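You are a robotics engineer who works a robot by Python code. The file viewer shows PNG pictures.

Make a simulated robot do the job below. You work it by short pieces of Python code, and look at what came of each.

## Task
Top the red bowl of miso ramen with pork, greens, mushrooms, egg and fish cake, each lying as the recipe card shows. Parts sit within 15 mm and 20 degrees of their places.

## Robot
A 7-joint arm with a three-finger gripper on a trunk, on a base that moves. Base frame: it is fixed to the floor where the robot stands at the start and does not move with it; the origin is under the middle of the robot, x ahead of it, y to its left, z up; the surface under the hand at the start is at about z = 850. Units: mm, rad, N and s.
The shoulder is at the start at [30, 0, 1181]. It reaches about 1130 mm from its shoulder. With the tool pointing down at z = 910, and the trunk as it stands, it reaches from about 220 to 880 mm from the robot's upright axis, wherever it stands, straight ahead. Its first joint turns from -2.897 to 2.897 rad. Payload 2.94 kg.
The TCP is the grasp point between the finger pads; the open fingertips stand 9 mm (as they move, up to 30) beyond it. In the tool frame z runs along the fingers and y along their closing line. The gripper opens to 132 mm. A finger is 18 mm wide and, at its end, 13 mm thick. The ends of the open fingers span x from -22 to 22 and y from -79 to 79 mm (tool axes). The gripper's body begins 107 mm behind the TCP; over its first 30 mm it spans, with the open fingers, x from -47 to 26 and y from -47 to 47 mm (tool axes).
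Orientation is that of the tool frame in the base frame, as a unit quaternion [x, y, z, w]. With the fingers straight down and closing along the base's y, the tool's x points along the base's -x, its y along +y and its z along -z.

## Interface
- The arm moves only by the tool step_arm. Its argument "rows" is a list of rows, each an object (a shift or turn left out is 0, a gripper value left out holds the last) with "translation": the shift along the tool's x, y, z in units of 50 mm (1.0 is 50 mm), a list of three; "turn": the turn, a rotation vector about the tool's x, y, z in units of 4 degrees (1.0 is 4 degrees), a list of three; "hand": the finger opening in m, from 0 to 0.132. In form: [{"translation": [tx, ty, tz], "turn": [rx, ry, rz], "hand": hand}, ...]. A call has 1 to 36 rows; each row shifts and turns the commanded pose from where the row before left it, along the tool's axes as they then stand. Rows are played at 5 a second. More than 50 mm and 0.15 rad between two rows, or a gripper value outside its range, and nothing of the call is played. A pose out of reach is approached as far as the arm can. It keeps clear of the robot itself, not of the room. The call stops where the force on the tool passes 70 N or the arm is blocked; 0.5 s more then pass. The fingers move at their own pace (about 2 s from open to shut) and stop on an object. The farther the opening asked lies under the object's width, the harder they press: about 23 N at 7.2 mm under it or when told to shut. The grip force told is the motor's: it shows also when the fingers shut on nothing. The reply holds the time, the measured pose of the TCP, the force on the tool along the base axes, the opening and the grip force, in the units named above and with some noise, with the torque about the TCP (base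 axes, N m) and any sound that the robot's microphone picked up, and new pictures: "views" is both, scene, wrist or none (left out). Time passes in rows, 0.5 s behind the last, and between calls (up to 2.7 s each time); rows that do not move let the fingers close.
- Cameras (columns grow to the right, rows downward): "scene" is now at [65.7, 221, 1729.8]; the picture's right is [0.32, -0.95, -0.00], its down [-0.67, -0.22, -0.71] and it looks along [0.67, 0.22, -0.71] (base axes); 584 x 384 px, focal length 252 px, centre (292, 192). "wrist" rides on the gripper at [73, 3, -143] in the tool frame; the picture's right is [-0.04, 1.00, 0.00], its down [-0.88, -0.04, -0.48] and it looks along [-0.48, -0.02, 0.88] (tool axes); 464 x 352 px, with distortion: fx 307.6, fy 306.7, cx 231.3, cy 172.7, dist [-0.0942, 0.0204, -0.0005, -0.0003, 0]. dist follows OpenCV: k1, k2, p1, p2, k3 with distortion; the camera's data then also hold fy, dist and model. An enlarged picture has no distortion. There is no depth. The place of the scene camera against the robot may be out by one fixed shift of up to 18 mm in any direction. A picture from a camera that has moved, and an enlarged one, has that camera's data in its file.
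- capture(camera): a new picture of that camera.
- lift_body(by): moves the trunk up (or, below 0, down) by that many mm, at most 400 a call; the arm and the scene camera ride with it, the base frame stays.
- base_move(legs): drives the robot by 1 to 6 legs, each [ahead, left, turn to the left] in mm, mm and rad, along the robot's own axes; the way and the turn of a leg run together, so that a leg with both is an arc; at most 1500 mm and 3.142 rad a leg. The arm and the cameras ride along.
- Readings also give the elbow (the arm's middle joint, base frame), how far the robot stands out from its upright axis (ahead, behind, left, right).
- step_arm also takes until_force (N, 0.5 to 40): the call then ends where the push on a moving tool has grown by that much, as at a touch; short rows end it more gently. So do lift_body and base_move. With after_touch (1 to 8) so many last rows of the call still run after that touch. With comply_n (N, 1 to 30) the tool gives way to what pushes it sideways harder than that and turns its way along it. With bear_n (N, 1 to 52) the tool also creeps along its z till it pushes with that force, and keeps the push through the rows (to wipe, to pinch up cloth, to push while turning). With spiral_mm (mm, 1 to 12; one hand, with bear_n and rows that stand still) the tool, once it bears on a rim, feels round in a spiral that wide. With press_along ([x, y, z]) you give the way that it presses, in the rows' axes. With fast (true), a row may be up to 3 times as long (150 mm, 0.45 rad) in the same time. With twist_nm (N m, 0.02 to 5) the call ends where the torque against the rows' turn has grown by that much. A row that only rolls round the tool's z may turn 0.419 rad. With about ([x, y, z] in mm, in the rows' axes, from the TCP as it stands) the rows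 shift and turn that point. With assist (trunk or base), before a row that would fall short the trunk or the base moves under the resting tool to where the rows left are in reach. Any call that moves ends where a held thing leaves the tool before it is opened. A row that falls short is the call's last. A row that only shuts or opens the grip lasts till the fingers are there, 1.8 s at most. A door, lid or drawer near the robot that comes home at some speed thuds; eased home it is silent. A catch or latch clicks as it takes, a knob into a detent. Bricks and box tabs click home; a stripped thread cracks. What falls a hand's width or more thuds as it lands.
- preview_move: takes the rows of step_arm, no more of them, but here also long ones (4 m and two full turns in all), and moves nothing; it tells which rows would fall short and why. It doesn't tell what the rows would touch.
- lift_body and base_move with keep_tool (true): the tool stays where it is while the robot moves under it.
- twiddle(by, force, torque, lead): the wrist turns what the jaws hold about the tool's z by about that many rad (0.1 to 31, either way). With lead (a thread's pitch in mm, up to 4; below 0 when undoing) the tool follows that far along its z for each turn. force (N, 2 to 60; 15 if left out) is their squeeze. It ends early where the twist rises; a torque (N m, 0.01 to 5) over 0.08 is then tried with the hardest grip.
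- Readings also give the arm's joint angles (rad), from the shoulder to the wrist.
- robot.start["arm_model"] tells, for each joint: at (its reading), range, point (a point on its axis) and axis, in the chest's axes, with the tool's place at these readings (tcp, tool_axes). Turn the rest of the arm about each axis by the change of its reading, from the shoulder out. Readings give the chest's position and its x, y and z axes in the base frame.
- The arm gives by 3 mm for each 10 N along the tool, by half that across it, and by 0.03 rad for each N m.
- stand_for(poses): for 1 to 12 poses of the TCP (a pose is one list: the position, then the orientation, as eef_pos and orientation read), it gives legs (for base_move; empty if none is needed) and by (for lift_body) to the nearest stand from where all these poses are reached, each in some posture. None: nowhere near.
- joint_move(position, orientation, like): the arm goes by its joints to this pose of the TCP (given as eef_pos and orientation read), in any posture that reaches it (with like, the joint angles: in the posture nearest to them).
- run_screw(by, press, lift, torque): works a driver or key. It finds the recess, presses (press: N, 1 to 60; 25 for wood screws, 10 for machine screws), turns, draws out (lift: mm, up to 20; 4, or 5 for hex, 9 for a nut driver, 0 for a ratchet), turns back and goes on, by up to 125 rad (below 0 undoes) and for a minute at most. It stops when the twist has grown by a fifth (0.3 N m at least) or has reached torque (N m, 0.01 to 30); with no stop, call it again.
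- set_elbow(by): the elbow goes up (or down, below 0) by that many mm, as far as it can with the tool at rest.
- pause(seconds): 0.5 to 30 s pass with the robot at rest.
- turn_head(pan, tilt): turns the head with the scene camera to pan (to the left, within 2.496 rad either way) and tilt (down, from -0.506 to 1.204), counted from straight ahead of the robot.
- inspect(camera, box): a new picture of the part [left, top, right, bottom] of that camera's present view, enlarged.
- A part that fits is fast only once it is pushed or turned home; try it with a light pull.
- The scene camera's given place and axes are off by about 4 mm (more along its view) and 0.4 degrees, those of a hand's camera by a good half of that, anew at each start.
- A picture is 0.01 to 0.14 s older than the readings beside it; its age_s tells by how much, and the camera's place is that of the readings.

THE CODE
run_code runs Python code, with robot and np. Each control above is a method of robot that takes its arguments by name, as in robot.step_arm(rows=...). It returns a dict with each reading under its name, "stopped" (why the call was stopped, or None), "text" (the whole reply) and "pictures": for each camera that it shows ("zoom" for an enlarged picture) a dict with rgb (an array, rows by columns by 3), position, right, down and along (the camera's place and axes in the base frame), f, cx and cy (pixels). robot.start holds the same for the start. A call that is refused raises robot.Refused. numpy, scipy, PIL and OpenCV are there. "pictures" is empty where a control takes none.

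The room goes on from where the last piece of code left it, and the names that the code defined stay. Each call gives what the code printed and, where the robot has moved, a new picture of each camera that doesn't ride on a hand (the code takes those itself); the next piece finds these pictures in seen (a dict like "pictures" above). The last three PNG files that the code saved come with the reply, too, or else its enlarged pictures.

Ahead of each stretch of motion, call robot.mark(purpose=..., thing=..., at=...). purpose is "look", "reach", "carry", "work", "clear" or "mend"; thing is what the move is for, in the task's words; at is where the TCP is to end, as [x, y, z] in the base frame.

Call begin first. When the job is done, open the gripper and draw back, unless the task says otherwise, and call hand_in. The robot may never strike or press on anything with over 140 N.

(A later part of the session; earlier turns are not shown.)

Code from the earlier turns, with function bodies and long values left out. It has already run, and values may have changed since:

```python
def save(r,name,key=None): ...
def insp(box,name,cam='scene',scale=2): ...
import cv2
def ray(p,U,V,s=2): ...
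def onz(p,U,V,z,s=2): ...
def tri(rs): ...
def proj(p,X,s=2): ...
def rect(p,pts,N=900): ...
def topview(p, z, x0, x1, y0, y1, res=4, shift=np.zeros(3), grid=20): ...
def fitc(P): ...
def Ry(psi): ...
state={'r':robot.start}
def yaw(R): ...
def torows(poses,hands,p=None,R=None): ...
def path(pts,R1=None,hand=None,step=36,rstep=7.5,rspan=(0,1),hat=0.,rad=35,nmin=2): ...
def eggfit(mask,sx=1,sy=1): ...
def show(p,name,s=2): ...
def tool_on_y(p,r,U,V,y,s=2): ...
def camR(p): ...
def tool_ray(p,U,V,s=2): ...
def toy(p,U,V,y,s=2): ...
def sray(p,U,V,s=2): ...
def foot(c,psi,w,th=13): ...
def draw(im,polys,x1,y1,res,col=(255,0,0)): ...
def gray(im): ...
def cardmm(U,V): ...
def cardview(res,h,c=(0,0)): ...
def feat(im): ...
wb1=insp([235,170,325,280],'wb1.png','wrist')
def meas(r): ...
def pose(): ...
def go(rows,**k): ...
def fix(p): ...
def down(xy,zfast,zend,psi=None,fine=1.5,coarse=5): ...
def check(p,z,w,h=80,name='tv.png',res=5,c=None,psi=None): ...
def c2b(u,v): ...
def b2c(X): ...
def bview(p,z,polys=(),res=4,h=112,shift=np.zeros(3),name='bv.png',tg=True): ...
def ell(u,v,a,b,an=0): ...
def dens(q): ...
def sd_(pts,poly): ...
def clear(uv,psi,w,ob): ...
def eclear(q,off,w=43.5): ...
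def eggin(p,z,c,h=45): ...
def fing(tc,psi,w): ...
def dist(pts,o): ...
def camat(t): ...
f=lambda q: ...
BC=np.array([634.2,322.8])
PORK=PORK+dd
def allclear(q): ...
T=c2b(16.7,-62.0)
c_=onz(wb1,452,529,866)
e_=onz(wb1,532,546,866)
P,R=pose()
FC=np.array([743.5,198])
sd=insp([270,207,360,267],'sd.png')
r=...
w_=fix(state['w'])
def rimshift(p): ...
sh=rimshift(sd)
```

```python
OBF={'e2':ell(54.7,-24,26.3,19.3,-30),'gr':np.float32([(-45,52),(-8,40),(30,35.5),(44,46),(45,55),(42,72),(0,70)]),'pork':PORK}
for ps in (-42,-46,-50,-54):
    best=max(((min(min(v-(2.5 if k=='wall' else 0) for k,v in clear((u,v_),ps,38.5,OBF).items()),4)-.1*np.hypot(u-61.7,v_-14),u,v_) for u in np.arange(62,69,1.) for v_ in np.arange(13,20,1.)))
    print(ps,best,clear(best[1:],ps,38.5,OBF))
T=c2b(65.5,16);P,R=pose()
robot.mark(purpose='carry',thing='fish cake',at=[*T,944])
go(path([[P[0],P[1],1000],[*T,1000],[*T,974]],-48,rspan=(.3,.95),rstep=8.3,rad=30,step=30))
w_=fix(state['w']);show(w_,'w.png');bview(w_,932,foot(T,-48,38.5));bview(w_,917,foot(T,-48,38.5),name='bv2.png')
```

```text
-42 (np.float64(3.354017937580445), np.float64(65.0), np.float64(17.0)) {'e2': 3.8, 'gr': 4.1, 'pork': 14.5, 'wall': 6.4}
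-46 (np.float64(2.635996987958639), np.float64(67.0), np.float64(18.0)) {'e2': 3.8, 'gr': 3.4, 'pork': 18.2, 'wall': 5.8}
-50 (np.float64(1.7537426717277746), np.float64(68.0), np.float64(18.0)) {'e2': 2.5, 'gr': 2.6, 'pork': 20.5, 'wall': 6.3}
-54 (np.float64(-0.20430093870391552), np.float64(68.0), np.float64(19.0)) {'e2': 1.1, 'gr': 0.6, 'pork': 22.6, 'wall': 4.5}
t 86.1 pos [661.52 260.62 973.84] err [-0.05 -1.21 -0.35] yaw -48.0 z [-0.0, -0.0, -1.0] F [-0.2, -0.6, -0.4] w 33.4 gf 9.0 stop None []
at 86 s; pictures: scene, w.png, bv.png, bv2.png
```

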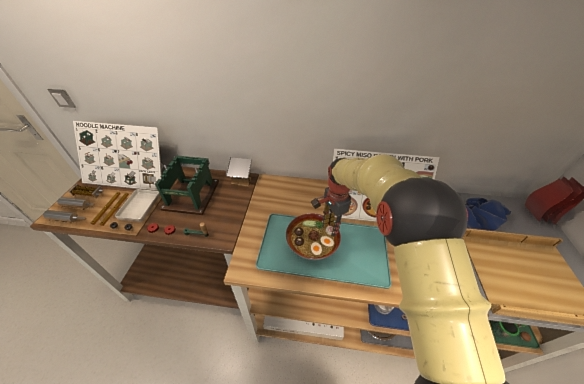

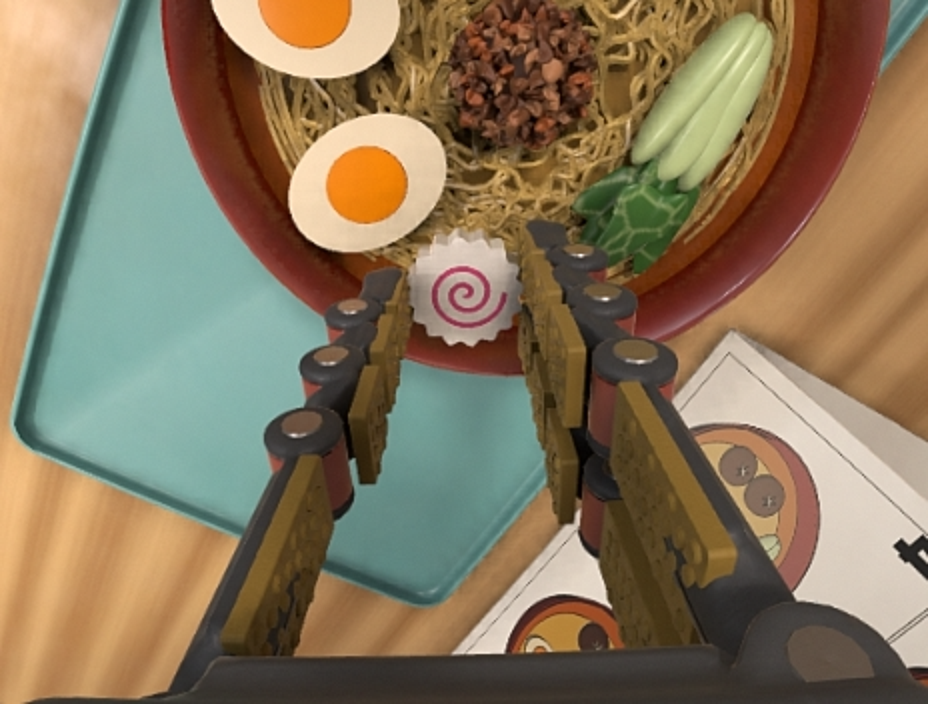

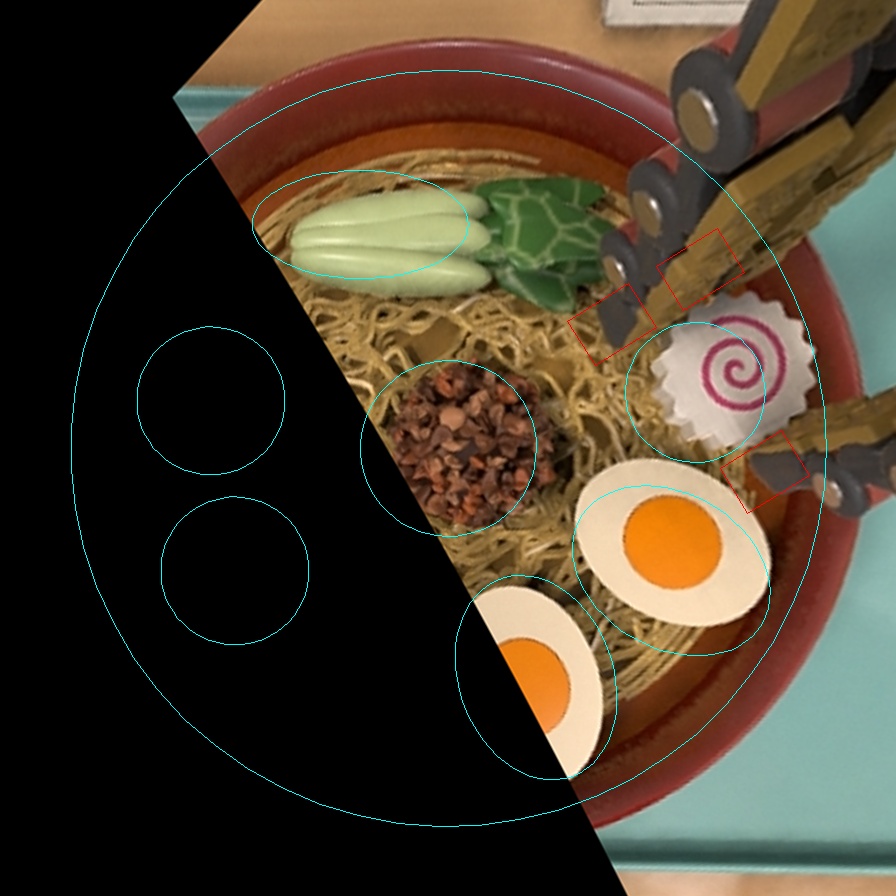

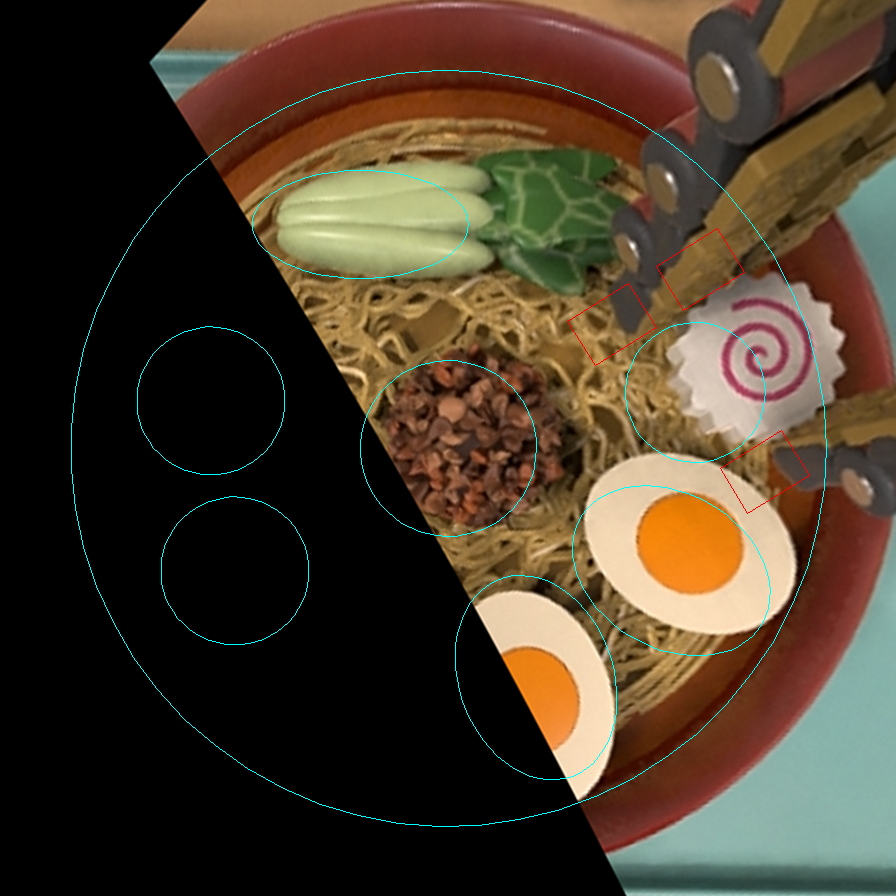

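```python
T=c2b(66.3,18)
r=go(down(T,947,937,-45.5),until_force=2)
w_=fix(state['w']);show(w_,'w.png');sd=insp([290,212,350,257],'sd.png')
```

```text
t 88.7 pos [663.77 261.45 944.98] err [0.11 0.71 7.98] yaw -45.8 z [-0.0, 0.004, -1.0] F [0.0, -0.4, 0.4] w 33.4 gf 8.8 stop stopped in row 10: the force on the tool changed by as much as was asked; the commanded pose now lies on the row's line, as far along as the tool got []
at 89 s; pictures: scene, w.png, sd.png
```

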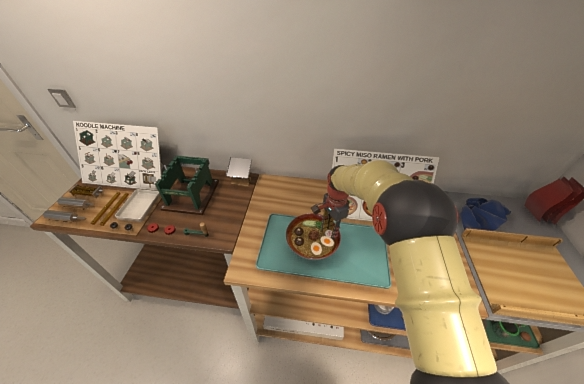

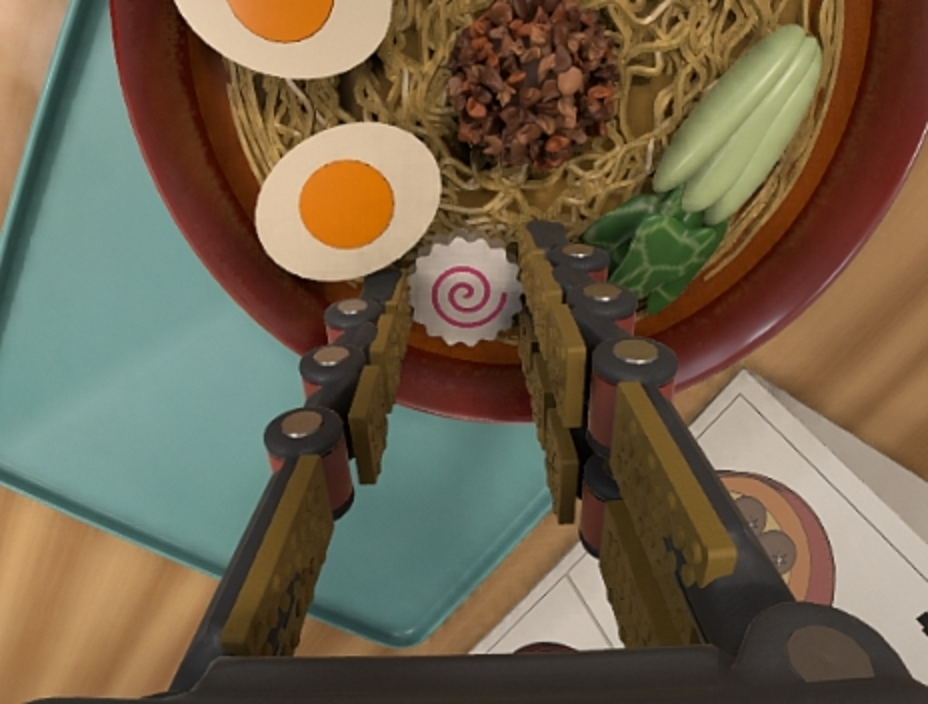

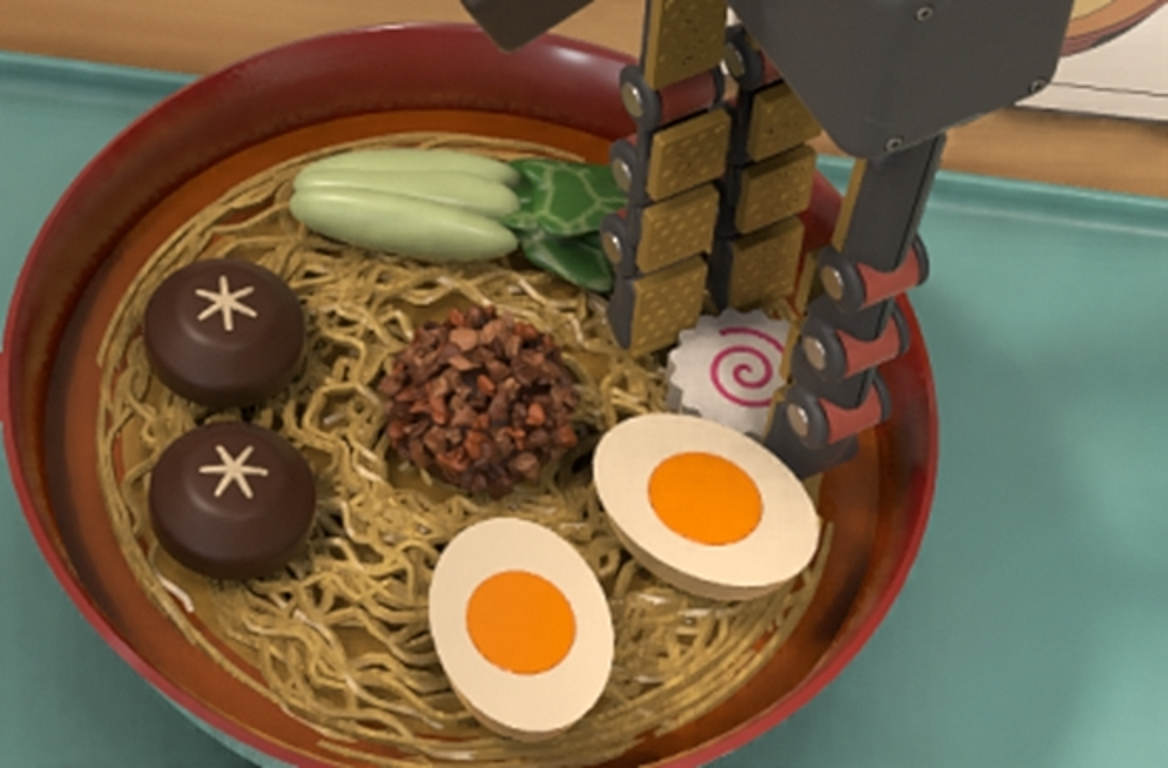

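```python
P,R=pose()
robot.mark(purpose='clear',thing='fish cake',at=[610,140,1090])
go([{'hand':0.039}])
go(path([[P[0],P[1],1025],[610,140,1090]],None,hand=132,hat=.33,rad=35,step=28))
sf=insp([270,207,360,267],'sd.png');sh=rimshift(sf)
bview(sf,932,shift=sh,name='bv.png');bview(sf,921,shift=sh,name='bv2.png')
```

```text
t 89.5 pos [663.57 261.55 944.98] err [-0.42  0.22 -0.01] yaw -45.8 z [-0.001, 0.004, -1.0] F [0.3, -0.3, 0.9] w 38.7 gf 0.0 stop None []
t 91.9 pos [ 609.71  140.35 1089.34] err [-0.64  0.77 -1.47] yaw -45.7 z [-0.001, 0.002, -1.0] F [-0.6, 0.6, -1.2] w 131.9 gf 0.0 stop None []
rim [629.03 326.01 104.23] 0.2188743533812239
at 92 s; pictures: scene, sd.png, bv.png, bv2.png
```

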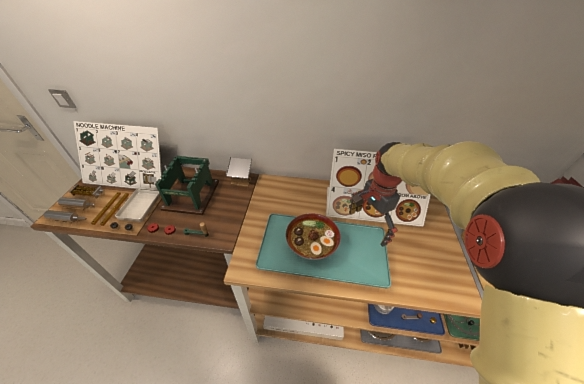

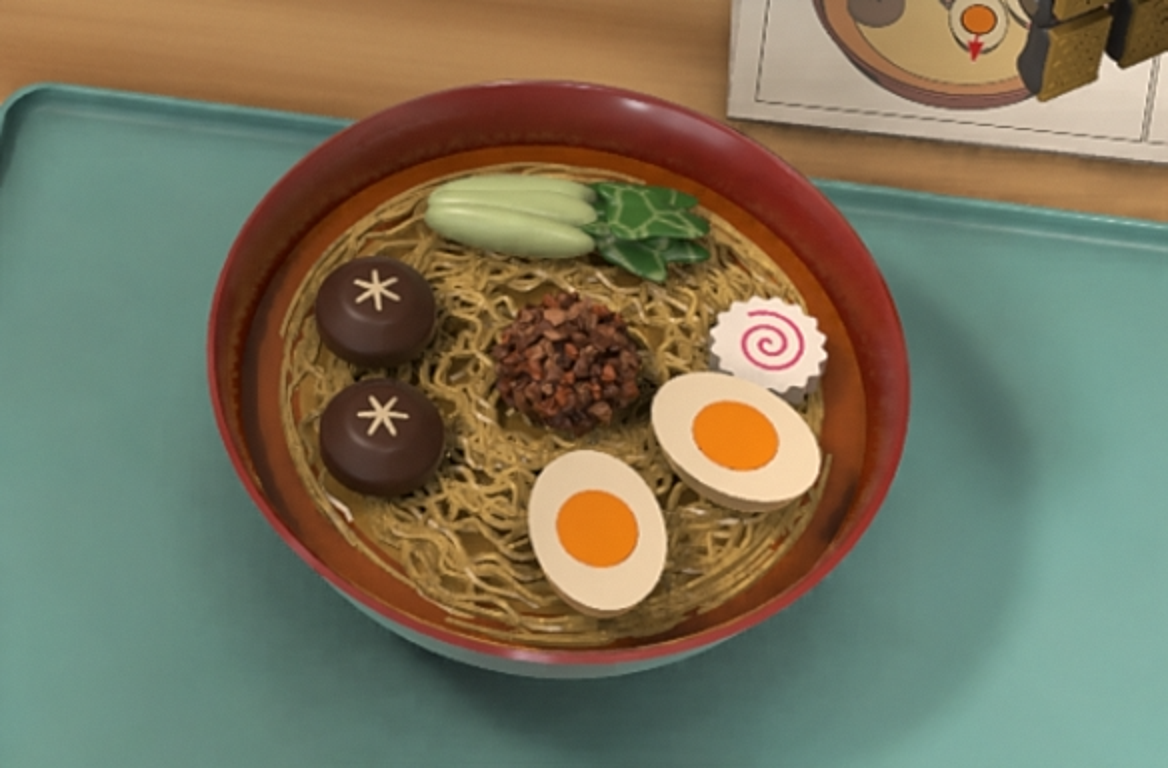

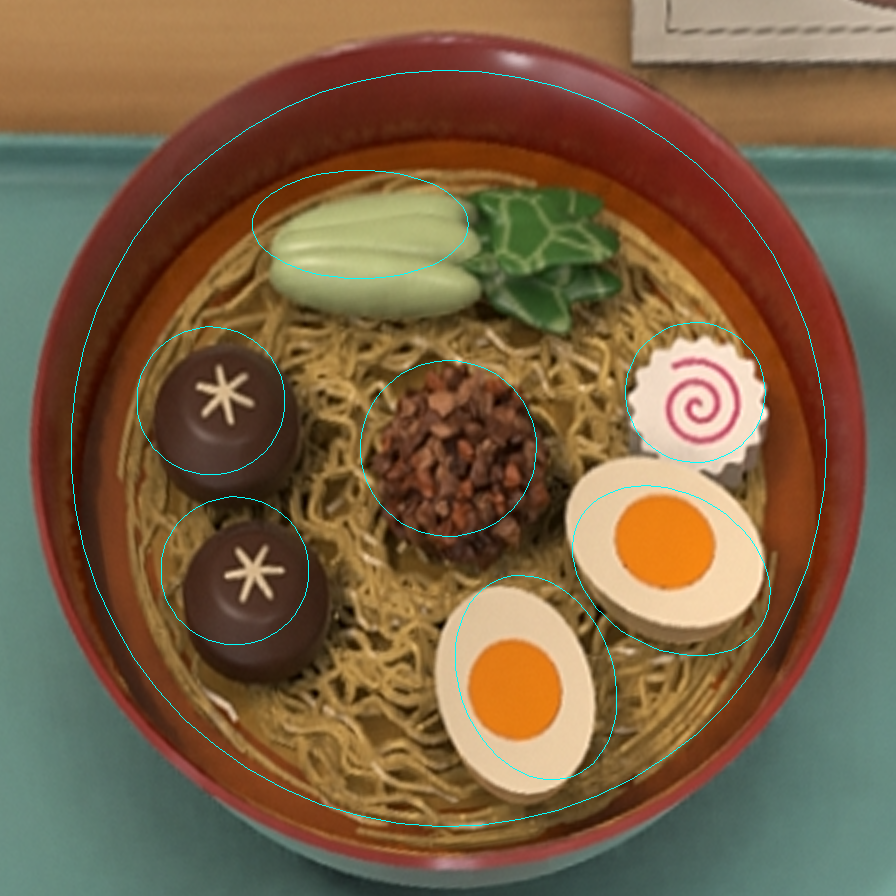

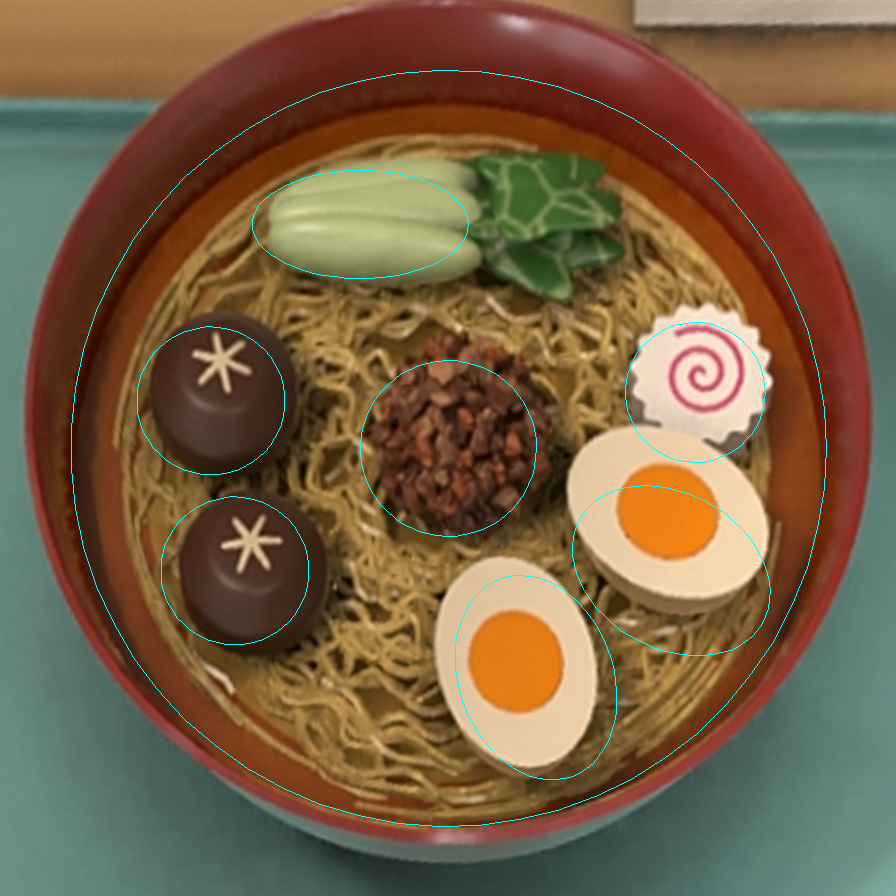

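Request:
hand_in()

```text
Handed in.
```

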